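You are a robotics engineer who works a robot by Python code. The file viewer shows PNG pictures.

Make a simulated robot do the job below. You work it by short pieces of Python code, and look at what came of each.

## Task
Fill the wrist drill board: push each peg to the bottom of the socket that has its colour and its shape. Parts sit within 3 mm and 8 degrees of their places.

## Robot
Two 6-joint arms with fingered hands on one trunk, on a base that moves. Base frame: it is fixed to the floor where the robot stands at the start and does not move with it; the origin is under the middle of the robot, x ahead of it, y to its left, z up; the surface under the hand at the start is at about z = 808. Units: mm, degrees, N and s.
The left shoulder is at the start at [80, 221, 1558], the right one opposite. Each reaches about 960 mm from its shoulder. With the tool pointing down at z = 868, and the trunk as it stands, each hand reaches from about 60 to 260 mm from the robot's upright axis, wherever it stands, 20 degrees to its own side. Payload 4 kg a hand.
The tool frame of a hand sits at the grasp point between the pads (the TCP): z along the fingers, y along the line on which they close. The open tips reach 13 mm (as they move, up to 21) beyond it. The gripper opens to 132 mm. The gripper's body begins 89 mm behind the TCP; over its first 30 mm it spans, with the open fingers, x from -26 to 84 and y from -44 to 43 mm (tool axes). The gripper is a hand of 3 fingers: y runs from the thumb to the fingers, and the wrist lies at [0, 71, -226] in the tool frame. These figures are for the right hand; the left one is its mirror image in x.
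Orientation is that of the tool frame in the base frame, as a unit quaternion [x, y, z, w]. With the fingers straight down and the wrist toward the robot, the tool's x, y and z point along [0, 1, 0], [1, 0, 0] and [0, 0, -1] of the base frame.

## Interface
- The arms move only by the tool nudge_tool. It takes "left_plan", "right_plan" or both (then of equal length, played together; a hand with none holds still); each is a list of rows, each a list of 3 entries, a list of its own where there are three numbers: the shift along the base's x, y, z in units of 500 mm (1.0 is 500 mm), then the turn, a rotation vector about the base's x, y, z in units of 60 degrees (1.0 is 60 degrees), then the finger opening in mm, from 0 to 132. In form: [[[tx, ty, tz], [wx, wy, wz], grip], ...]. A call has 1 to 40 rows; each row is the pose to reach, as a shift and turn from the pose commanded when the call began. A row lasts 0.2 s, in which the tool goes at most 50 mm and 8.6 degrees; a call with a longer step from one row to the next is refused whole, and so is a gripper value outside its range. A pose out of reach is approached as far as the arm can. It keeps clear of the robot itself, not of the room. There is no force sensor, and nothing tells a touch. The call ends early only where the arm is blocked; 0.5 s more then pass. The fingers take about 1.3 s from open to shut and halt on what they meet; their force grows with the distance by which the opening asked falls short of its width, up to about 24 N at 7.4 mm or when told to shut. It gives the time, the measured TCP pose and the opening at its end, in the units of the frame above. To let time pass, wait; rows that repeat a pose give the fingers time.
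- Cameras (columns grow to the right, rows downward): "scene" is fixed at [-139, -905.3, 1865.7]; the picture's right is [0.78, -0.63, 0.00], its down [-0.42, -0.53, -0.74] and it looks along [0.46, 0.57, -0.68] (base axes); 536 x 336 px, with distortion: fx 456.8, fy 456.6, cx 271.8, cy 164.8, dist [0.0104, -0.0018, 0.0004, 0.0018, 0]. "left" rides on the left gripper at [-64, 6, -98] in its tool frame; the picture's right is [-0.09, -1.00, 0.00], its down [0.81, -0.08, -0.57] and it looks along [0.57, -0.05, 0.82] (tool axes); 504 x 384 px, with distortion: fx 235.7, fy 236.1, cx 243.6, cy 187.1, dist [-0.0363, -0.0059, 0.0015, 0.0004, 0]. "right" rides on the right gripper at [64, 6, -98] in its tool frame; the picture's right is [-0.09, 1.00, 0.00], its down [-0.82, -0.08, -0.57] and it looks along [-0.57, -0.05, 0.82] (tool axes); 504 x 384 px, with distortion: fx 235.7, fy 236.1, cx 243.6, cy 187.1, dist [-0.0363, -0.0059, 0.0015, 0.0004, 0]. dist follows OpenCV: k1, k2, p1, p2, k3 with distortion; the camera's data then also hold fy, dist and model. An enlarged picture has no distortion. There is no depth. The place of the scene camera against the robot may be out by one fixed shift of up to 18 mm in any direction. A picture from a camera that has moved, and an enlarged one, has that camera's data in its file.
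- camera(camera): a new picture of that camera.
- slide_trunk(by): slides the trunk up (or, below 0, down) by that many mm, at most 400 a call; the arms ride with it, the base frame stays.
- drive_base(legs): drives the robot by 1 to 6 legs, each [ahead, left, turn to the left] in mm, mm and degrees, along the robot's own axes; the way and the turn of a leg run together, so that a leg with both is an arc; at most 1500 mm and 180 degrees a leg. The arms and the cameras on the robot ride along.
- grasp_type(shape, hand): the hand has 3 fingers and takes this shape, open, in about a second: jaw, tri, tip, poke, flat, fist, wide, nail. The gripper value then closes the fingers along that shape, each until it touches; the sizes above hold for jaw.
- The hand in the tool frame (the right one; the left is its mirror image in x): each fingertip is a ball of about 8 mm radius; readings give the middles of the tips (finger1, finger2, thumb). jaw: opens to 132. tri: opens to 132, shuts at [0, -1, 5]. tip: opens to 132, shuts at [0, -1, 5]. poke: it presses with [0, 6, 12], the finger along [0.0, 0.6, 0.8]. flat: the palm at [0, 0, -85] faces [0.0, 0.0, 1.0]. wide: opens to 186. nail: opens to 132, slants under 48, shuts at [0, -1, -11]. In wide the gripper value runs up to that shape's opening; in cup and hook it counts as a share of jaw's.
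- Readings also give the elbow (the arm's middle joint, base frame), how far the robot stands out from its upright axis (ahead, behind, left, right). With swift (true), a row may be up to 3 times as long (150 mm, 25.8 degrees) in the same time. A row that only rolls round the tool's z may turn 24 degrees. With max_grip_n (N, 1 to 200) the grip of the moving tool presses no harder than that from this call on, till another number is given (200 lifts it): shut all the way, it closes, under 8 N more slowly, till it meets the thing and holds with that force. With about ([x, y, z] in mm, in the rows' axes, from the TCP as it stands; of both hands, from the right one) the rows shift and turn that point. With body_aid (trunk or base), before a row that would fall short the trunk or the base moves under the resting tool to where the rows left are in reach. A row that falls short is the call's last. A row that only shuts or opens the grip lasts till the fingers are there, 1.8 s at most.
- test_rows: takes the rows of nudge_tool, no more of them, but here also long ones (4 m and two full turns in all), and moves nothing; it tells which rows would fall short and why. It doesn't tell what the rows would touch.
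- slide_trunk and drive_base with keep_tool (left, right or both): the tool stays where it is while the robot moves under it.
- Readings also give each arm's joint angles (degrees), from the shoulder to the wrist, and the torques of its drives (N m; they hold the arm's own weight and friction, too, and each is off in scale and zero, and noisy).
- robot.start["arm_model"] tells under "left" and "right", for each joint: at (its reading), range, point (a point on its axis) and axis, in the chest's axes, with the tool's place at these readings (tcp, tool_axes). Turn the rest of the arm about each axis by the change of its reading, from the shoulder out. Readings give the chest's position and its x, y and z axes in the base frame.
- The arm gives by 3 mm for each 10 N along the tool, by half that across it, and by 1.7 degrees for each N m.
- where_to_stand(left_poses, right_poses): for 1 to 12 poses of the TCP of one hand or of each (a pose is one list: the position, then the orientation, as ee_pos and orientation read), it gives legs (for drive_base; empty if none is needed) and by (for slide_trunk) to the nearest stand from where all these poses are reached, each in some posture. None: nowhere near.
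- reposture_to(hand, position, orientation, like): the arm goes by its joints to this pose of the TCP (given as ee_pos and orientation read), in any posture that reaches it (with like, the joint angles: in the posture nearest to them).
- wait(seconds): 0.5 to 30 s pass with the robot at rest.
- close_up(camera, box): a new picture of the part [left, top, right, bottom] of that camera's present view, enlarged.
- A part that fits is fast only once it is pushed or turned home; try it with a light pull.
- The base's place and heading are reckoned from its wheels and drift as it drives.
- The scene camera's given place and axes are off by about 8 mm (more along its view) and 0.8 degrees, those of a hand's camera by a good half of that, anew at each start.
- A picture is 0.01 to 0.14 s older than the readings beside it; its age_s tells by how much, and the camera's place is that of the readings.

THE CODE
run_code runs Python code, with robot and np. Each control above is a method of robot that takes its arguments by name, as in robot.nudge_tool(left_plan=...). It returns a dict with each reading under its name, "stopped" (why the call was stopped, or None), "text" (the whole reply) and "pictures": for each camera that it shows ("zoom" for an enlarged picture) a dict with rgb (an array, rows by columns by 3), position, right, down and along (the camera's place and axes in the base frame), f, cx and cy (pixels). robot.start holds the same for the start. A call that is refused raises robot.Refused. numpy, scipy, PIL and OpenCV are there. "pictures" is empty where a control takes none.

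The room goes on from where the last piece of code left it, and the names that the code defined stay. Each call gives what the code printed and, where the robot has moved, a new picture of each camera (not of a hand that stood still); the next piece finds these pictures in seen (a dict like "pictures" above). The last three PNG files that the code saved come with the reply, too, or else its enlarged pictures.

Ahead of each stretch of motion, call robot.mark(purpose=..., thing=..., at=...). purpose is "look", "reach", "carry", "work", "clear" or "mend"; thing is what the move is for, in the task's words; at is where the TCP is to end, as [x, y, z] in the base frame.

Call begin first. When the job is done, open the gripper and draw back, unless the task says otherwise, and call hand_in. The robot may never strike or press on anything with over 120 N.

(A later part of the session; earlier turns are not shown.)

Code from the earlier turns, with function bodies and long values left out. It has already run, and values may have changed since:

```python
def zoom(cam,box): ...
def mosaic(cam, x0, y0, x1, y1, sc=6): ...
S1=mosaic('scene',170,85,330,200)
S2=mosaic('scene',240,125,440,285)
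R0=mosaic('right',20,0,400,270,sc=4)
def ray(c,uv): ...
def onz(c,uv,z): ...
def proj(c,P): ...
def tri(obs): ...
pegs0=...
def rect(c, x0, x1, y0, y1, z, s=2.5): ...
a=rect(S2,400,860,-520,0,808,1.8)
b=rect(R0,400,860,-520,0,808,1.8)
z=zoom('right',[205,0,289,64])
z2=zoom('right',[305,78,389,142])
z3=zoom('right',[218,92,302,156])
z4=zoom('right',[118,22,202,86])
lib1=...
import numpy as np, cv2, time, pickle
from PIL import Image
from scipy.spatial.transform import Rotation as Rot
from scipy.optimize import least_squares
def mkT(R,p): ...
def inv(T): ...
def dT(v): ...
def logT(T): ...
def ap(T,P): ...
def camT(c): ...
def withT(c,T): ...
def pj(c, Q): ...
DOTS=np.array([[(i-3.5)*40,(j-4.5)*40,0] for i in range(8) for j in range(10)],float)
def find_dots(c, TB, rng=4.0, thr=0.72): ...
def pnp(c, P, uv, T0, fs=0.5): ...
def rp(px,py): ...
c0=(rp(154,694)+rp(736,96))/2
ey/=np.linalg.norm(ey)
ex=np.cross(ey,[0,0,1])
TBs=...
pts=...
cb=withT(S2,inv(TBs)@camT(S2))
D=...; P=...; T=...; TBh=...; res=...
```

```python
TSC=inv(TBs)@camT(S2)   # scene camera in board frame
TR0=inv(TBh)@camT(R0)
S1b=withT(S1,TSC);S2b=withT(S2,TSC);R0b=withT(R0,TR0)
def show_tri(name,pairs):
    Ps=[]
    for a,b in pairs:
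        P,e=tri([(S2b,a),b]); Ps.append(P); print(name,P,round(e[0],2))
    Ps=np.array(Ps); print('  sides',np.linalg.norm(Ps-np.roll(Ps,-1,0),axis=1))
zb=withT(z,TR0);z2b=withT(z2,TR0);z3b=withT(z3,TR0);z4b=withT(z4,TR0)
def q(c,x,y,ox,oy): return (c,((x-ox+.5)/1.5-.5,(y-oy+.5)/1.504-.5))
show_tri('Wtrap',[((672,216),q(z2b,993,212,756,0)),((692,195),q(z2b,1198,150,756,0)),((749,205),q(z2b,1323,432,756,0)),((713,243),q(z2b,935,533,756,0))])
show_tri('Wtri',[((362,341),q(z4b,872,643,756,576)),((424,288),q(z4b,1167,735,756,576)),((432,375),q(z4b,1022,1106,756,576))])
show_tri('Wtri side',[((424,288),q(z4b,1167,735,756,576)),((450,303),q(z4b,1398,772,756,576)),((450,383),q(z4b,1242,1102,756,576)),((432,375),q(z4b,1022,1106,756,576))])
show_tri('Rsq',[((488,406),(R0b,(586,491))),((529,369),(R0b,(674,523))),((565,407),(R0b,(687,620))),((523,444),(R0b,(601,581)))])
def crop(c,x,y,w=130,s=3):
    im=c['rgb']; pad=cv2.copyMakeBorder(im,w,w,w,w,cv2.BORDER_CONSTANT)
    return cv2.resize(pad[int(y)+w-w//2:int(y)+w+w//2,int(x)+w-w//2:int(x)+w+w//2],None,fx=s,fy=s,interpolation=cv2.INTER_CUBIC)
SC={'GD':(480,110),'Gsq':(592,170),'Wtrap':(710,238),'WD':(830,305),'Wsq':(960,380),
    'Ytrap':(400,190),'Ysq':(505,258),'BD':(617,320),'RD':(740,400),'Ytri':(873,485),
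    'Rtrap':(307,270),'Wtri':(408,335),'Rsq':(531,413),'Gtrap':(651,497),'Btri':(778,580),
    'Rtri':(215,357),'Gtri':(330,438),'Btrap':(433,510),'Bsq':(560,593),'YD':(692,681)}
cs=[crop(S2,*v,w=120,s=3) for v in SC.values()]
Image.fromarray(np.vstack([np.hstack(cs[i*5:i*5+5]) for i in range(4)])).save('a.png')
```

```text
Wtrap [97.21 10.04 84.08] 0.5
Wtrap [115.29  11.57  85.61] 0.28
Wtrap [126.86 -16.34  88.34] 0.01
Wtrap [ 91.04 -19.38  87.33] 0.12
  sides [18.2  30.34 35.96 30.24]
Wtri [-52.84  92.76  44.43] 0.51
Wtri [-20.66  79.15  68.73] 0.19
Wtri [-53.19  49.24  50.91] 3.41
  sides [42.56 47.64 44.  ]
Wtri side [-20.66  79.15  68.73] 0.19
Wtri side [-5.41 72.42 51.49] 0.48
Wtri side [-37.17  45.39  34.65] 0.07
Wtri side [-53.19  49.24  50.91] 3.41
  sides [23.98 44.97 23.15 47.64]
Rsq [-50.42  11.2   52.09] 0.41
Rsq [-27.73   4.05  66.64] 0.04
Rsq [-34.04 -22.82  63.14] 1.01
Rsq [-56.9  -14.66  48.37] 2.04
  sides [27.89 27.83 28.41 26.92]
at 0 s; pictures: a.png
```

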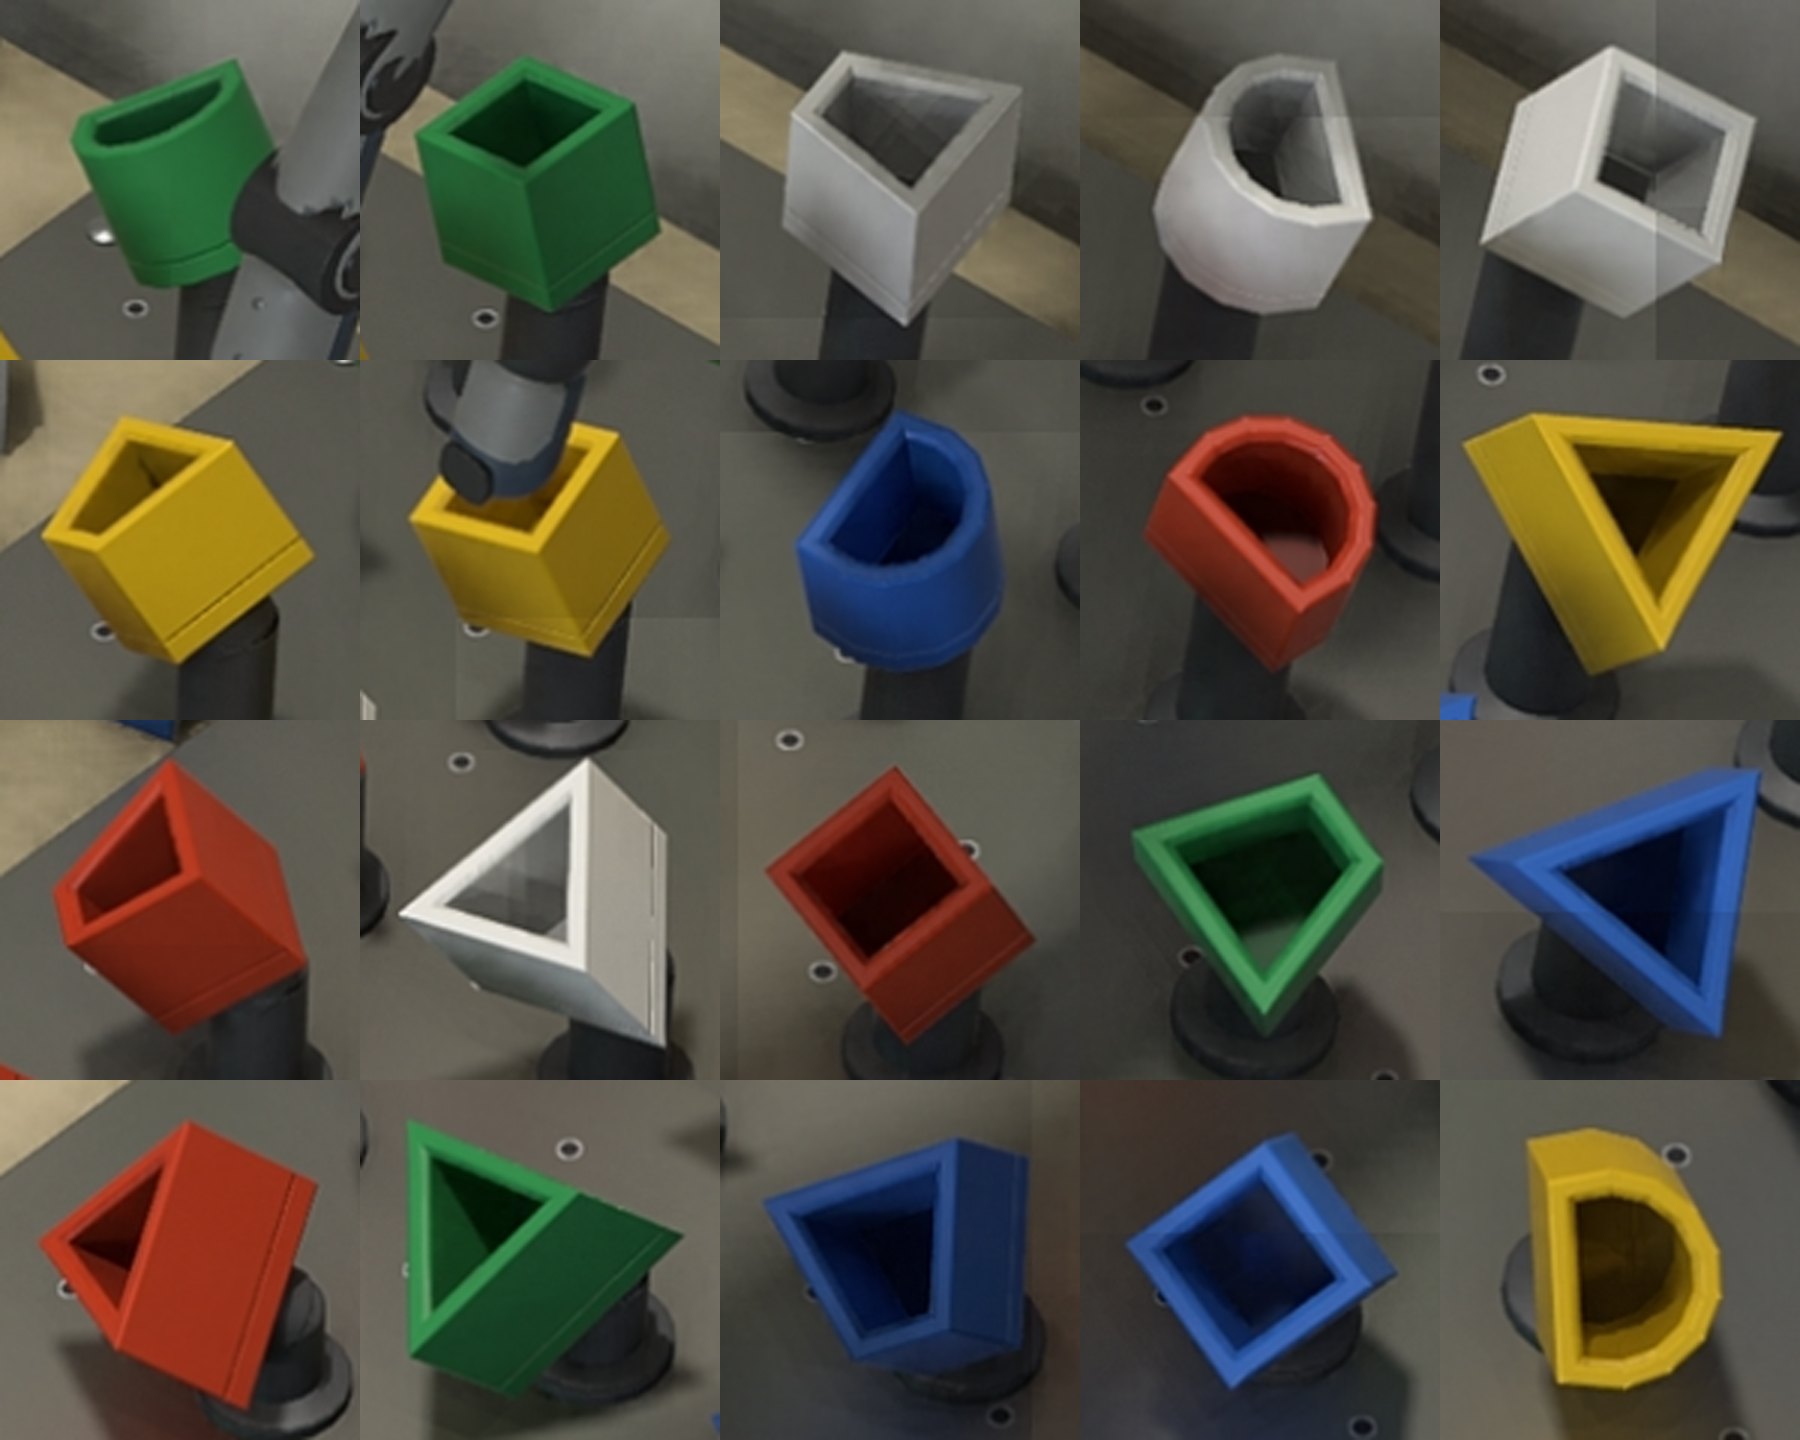

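```python
lib2=r'''
def offset_poly(V,t):
    E=np.roll(V,-1,0)-V; N=np.stack([E[:,1],-E[:,0]],1); N/=np.linalg.norm(N,axis=1,keepdims=True)
    Np=np.roll(N,1,0)
    return V+t*(N+Np)/(1+(N*Np).sum(1,keepdims=True))
def poly(shape,p):
    if shape=='sq': a=p[0]/2; return np.array([[-a,-a],[a,-a],[a,a],[-a,a]])
    if shape=='tri':
        r=p[0]/np.sqrt(3); return np.array([[r*np.cos(t),r*np.sin(t)] for t in np.radians([210,330,90])])
    if shape=='trap':
        a,b,h=p[0]/2,p[1]/2,p[2]/2; return np.array([[-a,-h],[a,-h],[b,h],[-b,h]])
    if shape=='D':
        r,d=p[0],p[1]; a0=-np.arcsin(d/r); t=np.linspace(a0,np.pi-a0,NSEG+1)
        V=np.stack([r*np.cos(t),r*np.sin(t)],1); return np.roll(V,1,0)
NSEG=10
def shp(n): return n[1:]
def prism_edges(V,z0,z1,C,step=5.0,bottom=True,zcut=None):
    # returns list of (i,j,za,zb,t0,t1,sil): segment pieces between vertex i at za and vertex j at zb
    n=len(V); E=np.roll(V,-1,0)-V; N=np.stack([E[:,1],-E[:,0]],1); L=np.linalg.norm(N,axis=1); N=N/L[:,None]
    dv=C[None,:]-np.c_[V,np.full(n,(z0+z1)/2)]; cs=(N*dv[:,:2]).sum(1)/np.linalg.norm(dv,axis=1)
    vis=cs>0; top=C[2]>z1; bot=C[2]<z0; out=[]
    def add(i,j,a,b,Ln,sil,lo=0,hi=1):
        m=min(1.2/Ln,0.2); k=max(1,int(round(Ln*(hi-lo)/step))); ts=np.linspace(max(lo,m),min(hi,1-m),k+1)
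        for u,v in zip(ts[:-1],ts[1:]): out.append((i,j,a,b,u,v,sil))
    for i in range(n):
        j=(i+1)%n; graz=abs(cs[i])<0.07
        if top or vis[i]: add(i,j,1,1,L[i],not(top and vis[i]))
        if bottom and (vis[i] or bot) and not graz: add(i,j,0,0,L[i],not(bot and vis[i]))
        h=i-1; sharp=N[i]@N[h]<0.8
        if (vis[i]!=vis[h]) or (vis[i] and vis[h] and sharp and min(cs[i],cs[h])>0.1):
            add(i,i,0,1,z1-z0,vis[i]!=vis[h],lo=0 if zcut is None else (zcut-z0)/(z1-z0))
    return np.array(out,float)
def seg_pts(S,V,z0,z1):
    i=S[:,0].astype(int);j=S[:,1].astype(int)
    A=np.c_[V[i],z0+(z1-z0)*S[:,2]];B=np.c_[V[j],z0+(z1-z0)*S[:,3]]
    return A+(B-A)*S[:,4:5],A+(B-A)*S[:,5:6]
def feat(c):
    if 'ft' not in c:
        c['ft']=cv2.GaussianBlur(np.sqrt(c['rgb'].astype(np.float32)+4),(0,0),0.7); c['ok']=(c['rgb'].max(2)>0).astype(np.float32)
    return c['ft']
def is_col(rgb,col):
    r,g,b=[rgb[...,k]+1e-3 for k in range(3)]
    if col=='R': return (r>1.55*g)&(r>1.55*b)
    if col=='G': return (g>1.3*r)&(g>1.15*b)
    if col=='B': return (b>1.55*r)&(b>1.35*g)&(b>38)
    if col=='Y': return (r>2.0*b)&(g>1.6*b)&(g>0.55*r)
    mx=rgb.max(-1);mn=rgb.min(-1)
    return (mx<1.33*mn)&(mx>55)
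def search(c,a,b,R,col=None,cen=None,sil=None):
    # a,b (n,2) px ends. returns mid points found, normals, weights
    F=feat(c); m=(a+b)/2; t=b-a; L=np.linalg.norm(t,axis=1); t=t/np.maximum(L,1e-6)[:,None]; nr=np.stack([t[:,1],-t[:,0]],1)
    if cen is not None: nr*=np.where(((m-cen)*nr).sum(1)<0,-1,1)[:,None]
    R=np.broadcast_to(np.asarray(R,float),len(a)); Rm=R.max()
    s=np.arange(-np.ceil(Rm)-4,np.ceil(Rm)+4.01,0.5); u=np.linspace(-.5,.5,9)
    P=(m[:,None,None,:]+u[None,:,None,None]*(b-a)[:,None,None,:]+s[None,None,:,None]*nr[:,None,None,:]).astype(np.float32)
    Pm=P.reshape(len(a)*9,len(s),2)
    pr=cv2.remap(F,Pm[...,0],Pm[...,1],cv2.INTER_LINEAR).reshape(len(a),9,len(s),3).mean(1)
    ok=cv2.remap(c['ok'],Pm[...,0],Pm[...,1],cv2.INTER_LINEAR).reshape(len(a),-1).min(1)>0.99
    g=np.zeros(pr.shape[:2]); g[:,1:-1]=np.linalg.norm(pr[:,2:]-pr[:,:-2],axis=2)
    pk=np.zeros_like(g,bool); pk[:,1:-1]=(g[:,1:-1]>=g[:,2:])&(g[:,1:-1]>g[:,:-2])
    sc=np.where(pk&(np.abs(s)[None]<=R[:,None]),np.sqrt(g)*np.exp(-0.5*(s[None]/(0.8*R[:,None]))**2),0)
    if col is not None:
        ic=is_col(pr**2-4,col); ins=np.roll(ic,5,1); outs=np.roll(ic,-5,1)
        sc=sc*ins
        if sil is not None:
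            sc=np.where(sil[:,None],sc*np.where(outs,0.35 if col!='W' else 1,1),sc*outs)
    k=sc.argmax(1); I=np.arange(len(a)); k=np.clip(k,2,len(s)-3)
    den=g[I,k-1]-2*g[I,k]+g[I,k+1]; fr=np.clip(0.5*(g[I,k-1]-g[I,k+1])/np.where(den<0,den,-1),-1,1)
    off=s[k]+0.5*fr; w=np.clip(g[I,k]/0.5,0,1)*(sc.max(1)>0)*ok*(g[I,k]>0.07)*np.clip(L/5,0,1)
    if sil is not None: w=w*np.where(sil,1,0.6)
    return m+off[:,None]*nr,nr,w
def measure(c,Tco,V,z0,z1,Rmm,col,Rmin=1.5,mask=None,**kw):
    C=inv(Tco)[:3,3]; S=prism_edges(V,z0,z1,C,**kw); A,B=seg_pts(S,V,z0,z1)
    QA,QB=ap(Tco,A),ap(Tco,B)
    if min(QA[:,2].min(),QB[:,2].min())<15: return None
    a,b=pj(c,QA),pj(c,QB); cen=pj(c,ap(Tco,[*V.mean(0),(z0+z1)/2])); H,W=c['rgb'].shape[:2]
    m=(a+b)/2; ins=(m[:,0]>0)&(m[:,0]<W)&(m[:,1]>0)&(m[:,1]<H)
    if mask is not None: ins&=mask((A+B)/2)
    if ins.sum()<3: return None
    S,a,b,QA=S[ins],a[ins],b[ins],QA[ins]
    p,n,w=search(c,a,b,np.maximum(Rmm*c['f']/QA[:,2],Rmin),col,cen,S[:,6]>0)
    k=w>0
    if k.sum()<3: return None
    return dict(S=S[k],p=p[k],w=w[k],f=c['f'],cx=c['cx'],cy=c['cy'],ntot=len(S))
def mres(M,Tco,V,z0,z1):
    # residuals in mm at the object (point to line), unweighted
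    A,B=seg_pts(M['S'],V,z0,z1); QA,QB=ap(Tco,A),ap(Tco,B); a,b=pj(M,QA),pj(M,QB); t=b-a; t/=np.linalg.norm(t,axis=1,keepdims=True)
    d=M['p']-(a+b)/2
    return (d[:,0]*t[:,1]-d[:,1]*t[:,0])*QA[:,2]/M['f']
def draw(im,c,Tco,V,z0,z1,s=1,o=(0,0),color=(255,0,255),M=None,**kw):
    S=prism_edges(V,z0,z1,inv(Tco)[:3,3],step=1000,**kw); S[:,4]=np.where(S[:,4]<=.2001,0,S[:,4]);S[:,5]=1; A,B=seg_pts(S,V,z0,z1)
    if ap(Tco,A)[:,2].min()<15: return
    f=lambda p:tuple(np.clip(((p-o+.5)*s-.5)*16,-1e6,1e6).astype(int).tolist())
    for a,b in zip(pj(c,ap(Tco,A)),pj(c,ap(Tco,B))): cv2.line(im,f(a),f(b),color,1,cv2.LINE_AA,4)
    if M is not None:
        for p in M['p']: cv2.circle(im,f(p),24,(0,255,255),-1,cv2.LINE_AA,4)
'''
open('lib2.py','w').write(lib2); exec(lib2)
CL={'GD':dict(t={0:(236,60),1:(86,117),6:(175,140)},b={0:(280,160),6:(215,275)}),
'Gsq':dict(t={0:(417,133),1:(526,180),2:(637,102),3:(527,56)},b={0:(443,262),1:(552,312),2:(661,230)}),
'Wtrap':dict(t={0:(918,210),1:(1022,86),2:(843,51),3:(790,113)},b={0:(905,326),3:(783,226),1:(1008,203)}),
'WD':dict(t={0:(1371,216),1:(1334,61),6:(1203,130)},b={0:(1318,305),6:(1153,215)}),
'Wsq':dict(t={0:(1580,190),1:(1720,262),2:(1756,119),3:(1612,45)},b={0:(1481,241),1:(1622,317),3:(1518,104)}),
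'Ytrap':dict(t={0:(100,549),1:(233,441),2:(123,417),3:(44,536)},b={0:(178,662),1:(314,555),3:(122,645)}),
'Ysq':dict(t={0:(410,519),1:(538,552),2:(618,432)},b={0:(462,622),1:(592,657),2:(671,538)}),
'BD':dict(t={0:(899,410),1:(797,543),6:(965,535)},b={1:(813,632),6:(982,630)}),
'RD':dict(t={0:(1169,476),1:(1298,612),6:(1345,452)},b={0:(1145,536),1:(1274,671)}),
'Ytri':dict(t={0:(1533,414),1:(1663,649),2:(1782,432)},b={0:(1464,443),1:(1592,675)}),
'Rtrap':dict(t={0:(196,877),1:(171,759),2:(54,890),3:(68,946)},b={0:(307,962),3:(176,1034),1:(277,848)}),
'Wtri':dict(t={0:(399,914),1:(585,969),2:(588,759)},b={1:(666,1048),2:(667,834),0:(477,985)}),
'Rsq':dict(t={0:(765,870),1:(863,986),2:(991,884),3:(894,766)},b={1:(907,1044),2:(1035,940)}),
'Gtrap':dict(t={0:(1133,832),1:(1263,1018),2:(1383,860),3:(1318,773)},b={1:(1264,1036),0:(1135,852),2:(1382,880)}),
'Btri':dict(t={0:(1517,869),1:(1720,1037),2:(1761,771)},b={0:(1469,859),2:(1712,768)}),
'Rtri':dict(t={0:(40,1243),1:(120,1349),2:(189,1121)},b={1:(247,1410),2:(318,1184)}),
'Gtri':dict(t={0:(409,1119),1:(410,1358),2:(578,1193)},b={1:(519,1397),2:(683,1236)}),
'Btrap':dict(t={0:(956,1138),1:(764,1199),2:(856,1359),3:(948,1329)},b={0:(1028,1157),3:(1022,1345),2:(930,1374)}),
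'Bsq':dict(t={0:(1125,1244),1:(1232,1389),2:(1372,1286),3:(1264,1143)},b={2:(1397,1274),3:(1292,1132)}),
'YD':dict(t={0:(1547,1181),1:(1559,1384),6:(1720,1272)},b={0:(1527,1140)})}
FEET={'GD':(490,210),'Gsq':(590,270),'Wtrap':(694,331),'WD':(804,396),'Wsq':(920,464),'Ytrap':(413,269),'Ysq':(513,331),'BD':(618,395),'RD':(728,464),'Ytri':(845,536),'Rtrap':(331,333),'Wtri':(433,396),'Rsq':(538,463),'Gtrap':(649,535),'Btri':(764,612),'Rtri':(246,397),'Gtri':(349,464),'Btrap':(455,537),'Bsq':(567,613),'YD':(680,690)}
SP={'sq':[27.9],'tri':[43.],'trap':[36,18.2,29],'D':[16.5,9.0]}; SH=24.
SOCK={}
for i,n in enumerate(SC):
    V=poly(shp(n),SP[shp(n)]); P=[];uv=[]
    for key,zz in (('t',0),('b',-SH)):
        for k,p in CL[n][key].items():
            P.append([*V[k],zz]); uv.append(np.array(SC[n])-60+(np.array(p)-[360*(i%5),360*(i//5)]+.5)/3-.5)
    P=np.array(P);uv=np.array(uv); foot=onz(S2b,FEET[n],2.0); best=None
    for yaw in range(0,360,60):
        def f(v):
            T=dT(v); return np.r_[(proj(S2b,ap(T,P))-uv).ravel(),0.3*(ap(T,[0,0,-SH-8])-foot)[:2]]
        r=least_squares(f,[foot[0],foot[1],60,0,0,yaw-179])
        if best is None or r.cost<best.cost: best=r
    SOCK[n]=dT(best.x); T=SOCK[n]
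    print(n,'foot',foot[:2],'top',T[:3,3],'axis',T[:3,2],'tilt %.0f'%np.degrees(np.arccos(T[2,2])),'cost %.1f'%best.cost,best.fun[-2:]/.3)
im=R0['rgb'].copy()
for n,T in SOCK.items(): draw(im,R0b,inv(TR0)@T,poly(shp(n),SP[shp(n)]),-SH,0)
Image.fromarray(im).save('a.png')
```

```text
GD foot [109.51 136.18] top [103.13 148.8   89.71] axis [-0.12  0.42  0.9 ] tilt 26 cost 28.9 [-2.41 -0.7 ]
Gsq foot [108.9   64.33] top [103.42  71.28  88.19] axis [-0.03  0.3   0.95] tilt 17 cost 36.8 [-4.46 -2.55]
Wtrap foot [109.16  -6.18] top [102.94  -7.06  89.39] axis [-0.02  0.04  1.  ] tilt 2 cost 26.5 [-5.74 -2.09]
WD foot [109.14 -77.4 ] top [104.67 -89.12  89.39] axis [-0.   -0.25  0.97] tilt 15 cost 30.6 [-4.36 -3.65]
Wsq foot [ 109.44 -148.58] top [ 106.27 -165.47   83.69] axis [ 0.02 -0.53  0.85] tilt 32 cost 17.0 [-3.93  0.03]
Ytrap foot [ 42.37 136.25] top [ 32.04 152.73  68.82] axis [-0.15  0.57  0.8 ] tilt 36 cost 169.6 [-5.56 -1.89]
Ysq foot [42.14 65.01] top [32.24 73.79 71.2 ] axis [-0.24  0.34  0.91] tilt 24 cost 15.4 [-2.17 -1.99]
BD foot [42.56 -5.67] top [31.61 -2.1  72.38] axis [-0.23  0.11  0.97] tilt 15 cost 28.4 [-3.71 -0.02]
RD foot [ 41.86 -76.92] top [ 28.7  -85.66  72.17] axis [-0.25 -0.26  0.93] tilt 21 cost 24.4 [-5.12 -0.39]
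Ytri foot [  41.92 -148.29] top [  35.13 -164.2    67.51] axis [-0.2  -0.53  0.83] tilt 34 cost 2.7 [-0.37  0.99]
Rtrap foot [-26.53 135.72] top [-45.55 149.75  59.89] axis [-0.43  0.55  0.72] tilt 44 cost 40.6 [-5.27 -3.52]
Wtri foot [-24.97  64.92] top [-42.51  73.47  58.36] axis [-0.48  0.31  0.82] tilt 35 cost 16.0 [-2.28 -1.38]
Rsq foot [-24.61  -5.44] top [-40.7   -3.95  56.12] axis [-0.48  0.08  0.87] tilt 29 cost 4.2 [-0.74 -1.19]
Gtrap foot [-24.88 -76.58] top [-43.58 -86.89  60.64] axis [-0.51 -0.28  0.81] tilt 36 cost 7.6 [-2.36 -1.42]
Btri foot [ -26.39 -147.36] top [ -37.17 -163.86   50.73] axis [-0.4  -0.55  0.73] tilt 43 cost 2.9 [2.09 1.22]
Rtri foot [-93.3  136.37] top [-115.3   151.56   42.48] axis [-0.59  0.52  0.62] tilt 52 cost 31.3 [-3.11 -1.36]
Gtri foot [-91.95  64.94] top [-116.25   73.68   42.67] axis [-0.69  0.32  0.65] tilt 49 cost 15.2 [-2.29 -1.48]
Btrap foot [-92.7   -6.68] top [-117.35   -6.3    43.02] axis [-0.73  0.08  0.68] tilt 47 cost 7.1 [-1.45 -2.34]
Bsq foot [-92.88 -77.91] top [-115.5   -84.78   41.23] axis [-0.69 -0.24  0.68] tilt 47 cost 0.3 [-0.43  0.92]
YD foot [ -93.22 -146.15] top [-118.49 -164.08   44.05] axis [-0.62 -0.55  0.56] tilt 56 cost 27.2 [-5.36 -0.48]
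at 0 s; pictures: a.png
```

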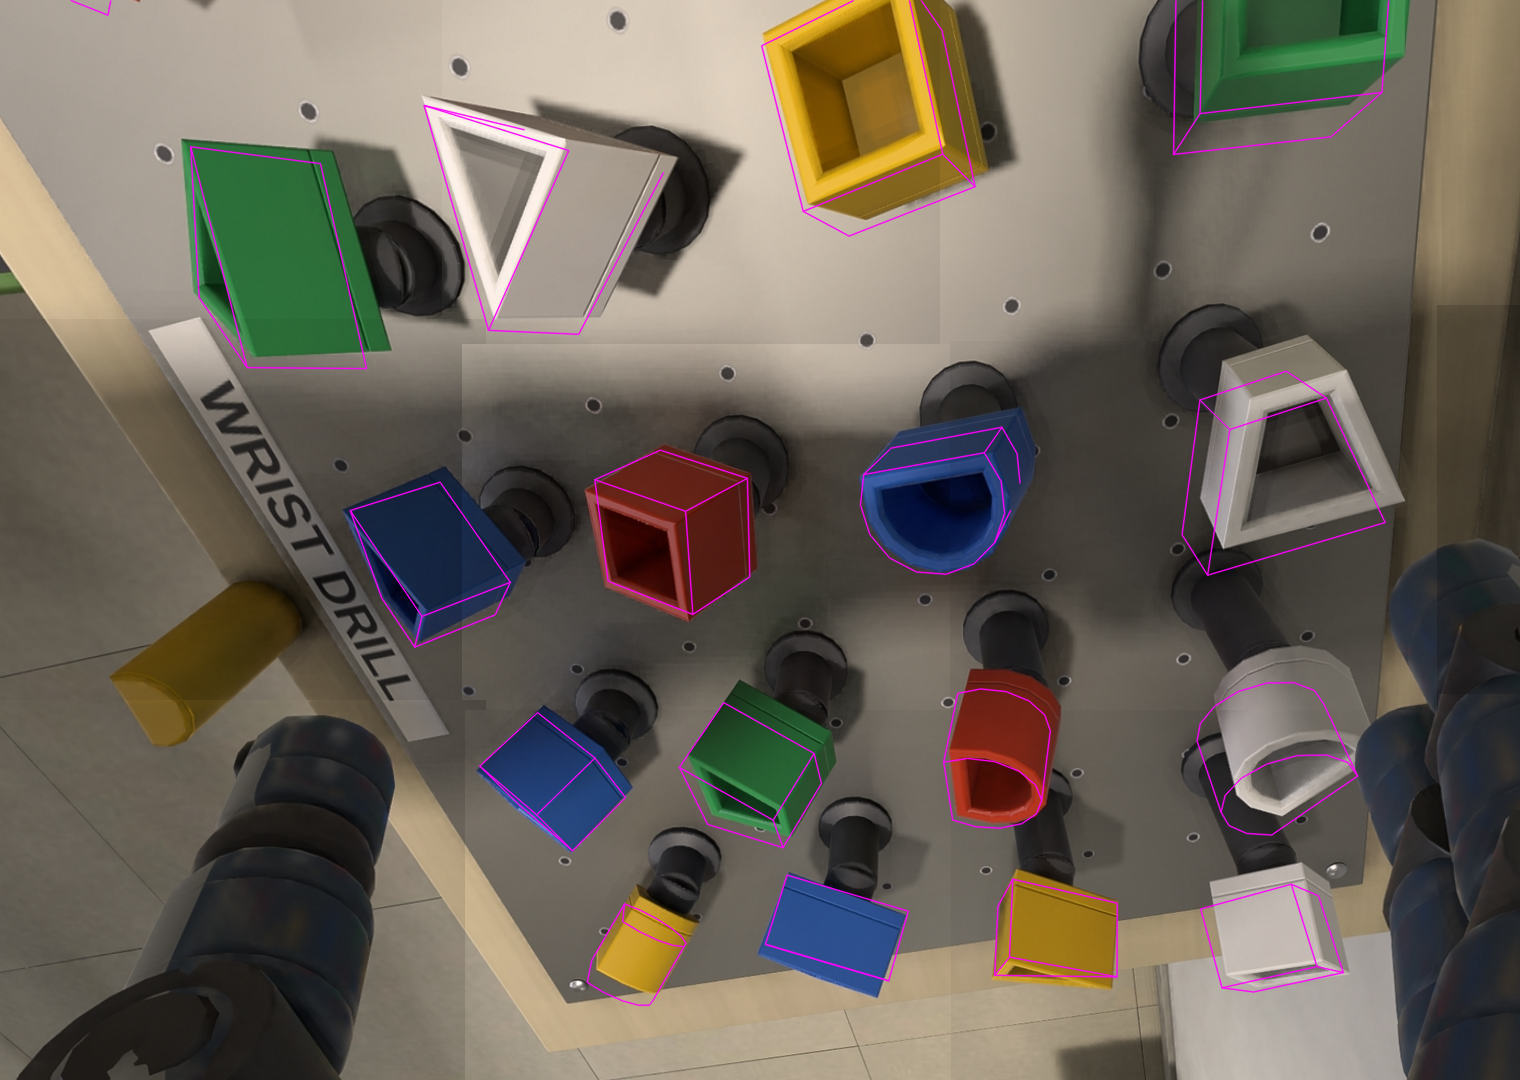

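```python
NAMES=list(SC)
def unpack(g): return {'sq':g[0:1],'tri':g[1:2],'trap':g[2:5],'D':g[5:7]},g[7]
g0=np.array([28.3,44.5,36,18.2,29,16.5,9,26.5])
FOOT={n:onz(S2b,FEET[n],2.0) for n in NAMES}
def resid(x):
    sp,h=unpack(x[:8]); out=[]
    for i,n in enumerate(NAMES):
        V=poly(shp(n),sp[shp(n)]); T=SOCK[n]@dT(x[8+6*i:14+6*i]);P=[];uv=[]
        for key,zz in (('t',0),('b',-h)):
            for k,p in CL[n][key].items():
                P.append([*V[k],zz]); uv.append(np.array(SC[n])-60+(np.array(p)-[360*(i%5),360*(i//5)]+.5)/3-.5)
        out+=[(proj(S2b,ap(T,P))-np.array(uv)).ravel(),1.0*(ap(T,[0,0,-h-6])-FOOT[n])[:2]]
    return np.concatenate(out)
r=least_squares(resid,np.r_[g0,np.zeros(120)],loss='soft_l1'); print(r.x[:8],r.cost)
G=r.x[:8].copy(); SP,SH=unpack(G)
for i,n in enumerate(NAMES): SOCK[n]=SOCK[n]@dT(r.x[8+6*i:14+6*i])
def fit_obj(T,views,V,z0,z1,col,Rs=(4,2.5,1.5,0.8,0.5),prior=None,dof=None,**kw):
    # views: list of camera dicts in the same frame as T
    iT=[inv(camT(c)) for c in views]; Ms=None
    idx=np.arange(6) if dof is None else np.array(dof)
    def full(v):
        x=np.zeros(6);x[idx]=v;return x
    for R in Rs:
        Ms=[measure(c,t@T,V,z0,z1,R,col,**kw) for c,t in zip(views,iT)]
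        def f(v):
            T2=T@dT(full(v)); o=[M['w']*mres(M,t@T2,V,z0,z1) for M,t in zip(Ms,iT) if M is not None]
            o.append(0.02*v)
            if prior is not None: o.append(prior(T2))
            return np.concatenate(o)
        r=least_squares(f,np.zeros(len(idx)),loss='cauchy',f_scale=max(0.15,R/4)); T=T@dT(full(r.x))
    return T,Ms
for n in NAMES:
    V=poly(shp(n),SP[shp(n)])
    SOCK[n],Ms=fit_obj(SOCK[n],[S2b,R0b],V,-SH,0,n[0],Rs=(3,3,2,1.5,1),prior=lambda T:0.2*(ap(T,[0,0,-SH-6])-FOOT[n])[:2])
im=R0['rgb'].copy()
for n,T in SOCK.items(): draw(im,R0b,inv(TR0)@T,poly(shp(n),SP[shp(n)]),-SH,0)
Image.fromarray(im).save('a.png')
```

```text
[27.78 42.16 35.79 17.72 29.86 17.48  7.96 28.29] 74.61692256369028
at 0 s; pictures: a.png
```

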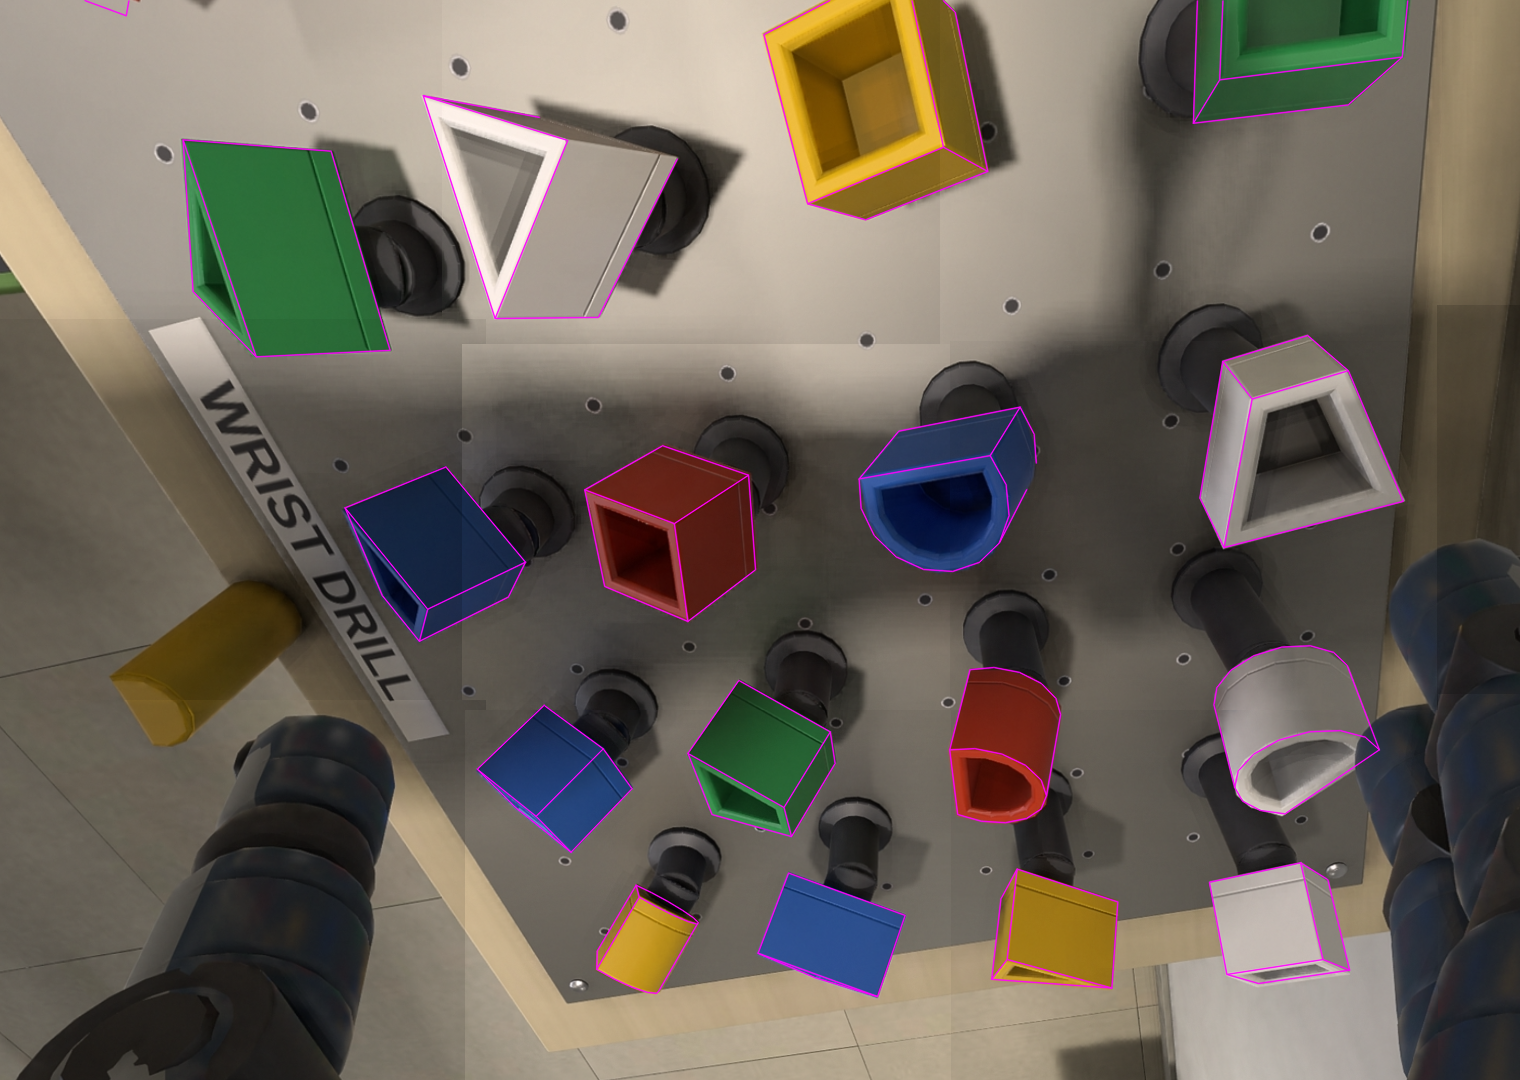

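```python
def joint_shape(it=2):
    global G,SP,SH
    views=[S2b,R0b]; iT=[inv(camT(c)) for c in views]
    for _ in range(it):
        MM={n:[measure(c,t@SOCK[n],poly(shp(n),SP[shp(n)]),-SH,0,0.7,n[0]) for c,t in zip(views,iT)] for n in NAMES}
        def f(x):
            sp,h=unpack(x[:8]);o=[]
            for i,n in enumerate(NAMES):
                V=poly(shp(n),sp[shp(n)]);T=SOCK[n]@dT(x[8+6*i:14+6*i])
                o+=[M['w']*mres(M,t@T,V,-h,0) for M,t in zip(MM[n],iT) if M is not None]
                o.append(0.05*(ap(T,[0,0,-h-6])-FOOT[n])[:2])
            return np.concatenate(o)
        r=least_squares(f,np.r_[G,np.zeros(120)],loss='cauchy',f_scale=0.15,max_nfev=12)
        G=r.x[:8].copy();SP,SH=unpack(G)
        for i,n in enumerate(NAMES): SOCK[n]=SOCK[n]@dT(r.x[8+6*i:14+6*i])
        print(G,r.cost,np.median(np.abs(r.fun)))
joint_shape()
def rectT(c,T,zz,half=22,s=16):
    a=np.arange(-half*s,half*s)/s; X,Y=np.meshgrid(a,-a)
    uv=proj(c,ap(T,np.stack([X,Y,0*X+zz],-1))).astype(np.float32)
    im=cv2.remap(c['rgb'],uv[...,0],uv[...,1],cv2.INTER_CUBIC)
    im=np.clip(255*(im/im.max())**0.7,0,255).astype(np.uint8)
    for k in range(-20,21,5):
        p=int((k+half)*s); 
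        for q_ in range(-20,21,5): cv2.circle(im,(p,int((q_+half)*s)),1,(255,0,255),-1)
    return im
ims=[rectT(zb,SOCK['Ysq'],0),rectT(z2b,SOCK['Wtrap'],0),rectT(z3b,SOCK['BD'],0),rectT(z4b,SOCK['Wtri'],0)]
Image.fromarray(np.vstack([np.hstack(ims[:2]),np.hstack(ims[2:])])).save('a.png')
for n in NAMES:
    T=SOCK[n]; print(n,T[:3,3],T[:3,2],(ap(T,[0,0,-SH-6])-FOOT[n]), 'cam in obj',(inv(T)@TR0)[:3,3])
```

```text
[27.89 42.42 36.03 17.47 30.05 17.53  8.16 28.77] 8.000343240384847 0.06720529105280965
[27.91 42.41 36.07 17.4  30.06 17.52  8.17 28.85] 7.148691114761301 0.06410860750421626
GD [106.26 152.92  87.26] [-0.04  0.53  0.84] [-1.98 -1.9  55.84] cam in obj [-92.81 151.72 118.93]
Gsq [107.85  75.11  84.75] [-0.09  0.26  0.96] [ 1.97  1.87 49.2 ] cam in obj [ 56.31 -43.   188.97]
Wtrap [107.98  -4.01  85.47] [-0.08 -0.    1.  ] [ 1.57  2.23 48.73] cam in obj [-42.68  83.58 194.35]
WD [110.67 -87.36  84.45] [-0.09 -0.27  0.96] [ 4.6  -0.66 49.  ] cam in obj [122.83 175.66 146.17]
Wsq [ 108.19 -164.67   82.53] [-0.07 -0.49  0.87] [ 1.23  0.98 50.26] cam in obj [-297.9    82.89   55.18]
Ytrap [ 39.09 162.78  58.56] [-0.19  0.62  0.76] [ 3.34  5.08 29.91] cam in obj [  43.68 -201.65  110.73]
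Ysq [32.85 75.07 71.71] [-0.3   0.25  0.92] [ 1.23  1.18 37.69] cam in obj [ 58.74  64.25 184.22]
BD [31.85 -1.63 72.71] [-0.32 -0.02  0.95] [ 0.61  4.65 37.75] cam in obj [-80.26 -73.48 187.16]
RD [ 29.49 -84.4   70.79] [-0.3  -0.27  0.92] [-2.08  1.79 36.81] cam in obj [-213.82   34.92  141.97]
Ytri [  33.51 -164.85   69.41] [-0.27 -0.5   0.82] [ 1.01  0.94 38.79] cam in obj [-309.35  -40.84   46.92]
Rtrap [-38.76 157.56  51.28] [-0.46  0.49  0.75] [ 3.65  4.92 23.28] cam in obj [ -41.79 -231.71   90.08]
Wtri [-41.74  75.12  57.68] [-0.49  0.25  0.83] [ 0.38  1.36 26.66] cam in obj [ 69.52 172.64 140.07]
Rsq [-42.58  -4.92  58.31] [-0.52  0.    0.86] [-0.    0.4  26.45] cam in obj [-129.21  152.52  142.88]
Gtrap [-41.04 -85.41  57.82] [-0.49 -0.25  0.83] [ 1.03 -0.08 26.8 ] cam in obj [-241.98  104.47  100.33]
Btri [ -40.67 -164.95   55.45] [-0.44 -0.5   0.74] [ 1.21 -0.2  27.52] cam in obj [-292.49  163.1     7.84]
Rtri [-113.21  155.89   39.02] [-0.6   0.49  0.63] [ 0.99  2.42 15.  ] cam in obj [ 73.32 284.14  16.48]
Gtri [-116.03   75.13   42.34] [-0.67  0.25  0.7 ] [-0.83  1.31 15.94] cam in obj [-200.38  188.5    57.84]
Btrap [-117.17   -5.75   42.52] [-0.69  0.    0.72] [-0.31  0.81 15.42] cam in obj [-147.86 -245.87   58.03]
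Bsq [-116.11  -85.09   42.28] [-0.67 -0.25  0.69] [ 0.24  1.65 16.07] cam in obj [-262.81  187.4    15.56]
YD [-117.02 -162.33   40.4 ] [-0.6  -0.5   0.63] [-2.81  1.08 16.58] cam in obj [-360.36  -44.9   -65.48]
at 0 s; pictures: a.png
```

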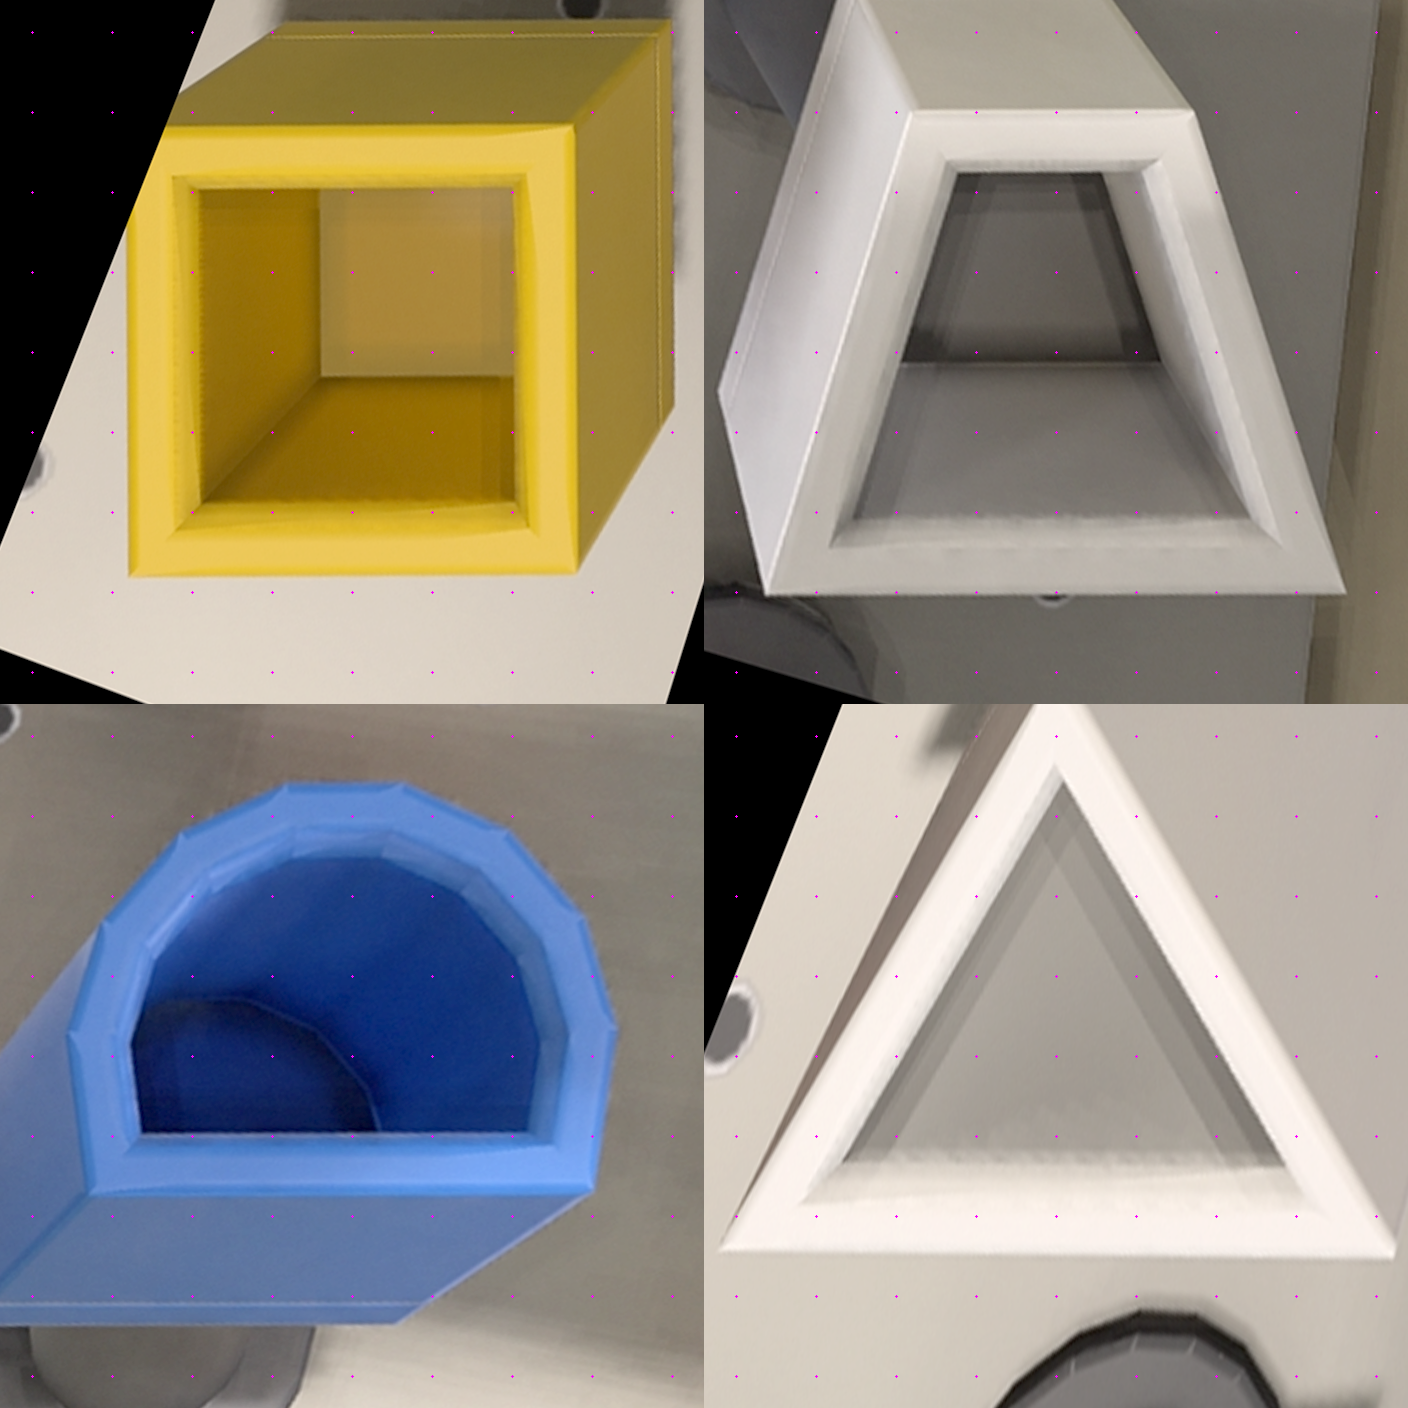

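```python
PC={'Ytri':(435,115),'Wtrap':(506,160),'Rtrap':(587,175),'Wsq':(526,208),'Rtri':(589,242),'Gtri':(720,238),'WD':(811,270),
'Wtri':(743,346),'Btrap':(713,402),'Gsq':(629,441),'GD':(437,573),'Ytrap':(316,508),'BD':(201,458),'Rsq':(152,392),
'Gtrap':(168,243),'Btri':(237,205),'Ysq':(454,220),'Bsq':(437,305),'RD':(499,345),'YD':(340,645)}
def crop2(c,x,y,w,h,s):
    return cv2.resize(c['rgb'][y-h//2:y+h//2,x-w//2:x+w//2],None,fx=s,fy=s,interpolation=cv2.INTER_CUBIC)
cs=[crop2(S2 if n=='YD' else S1,*v,70,130,4) for n,v in PC.items()]+[np.zeros((520,280,3),np.uint8)]
Image.fromarray(np.vstack([np.hstack(cs[i*7:i*7+7]) for i in range(3)])).save('a.png')
```

```text
at 0 s; pictures: a.png
```

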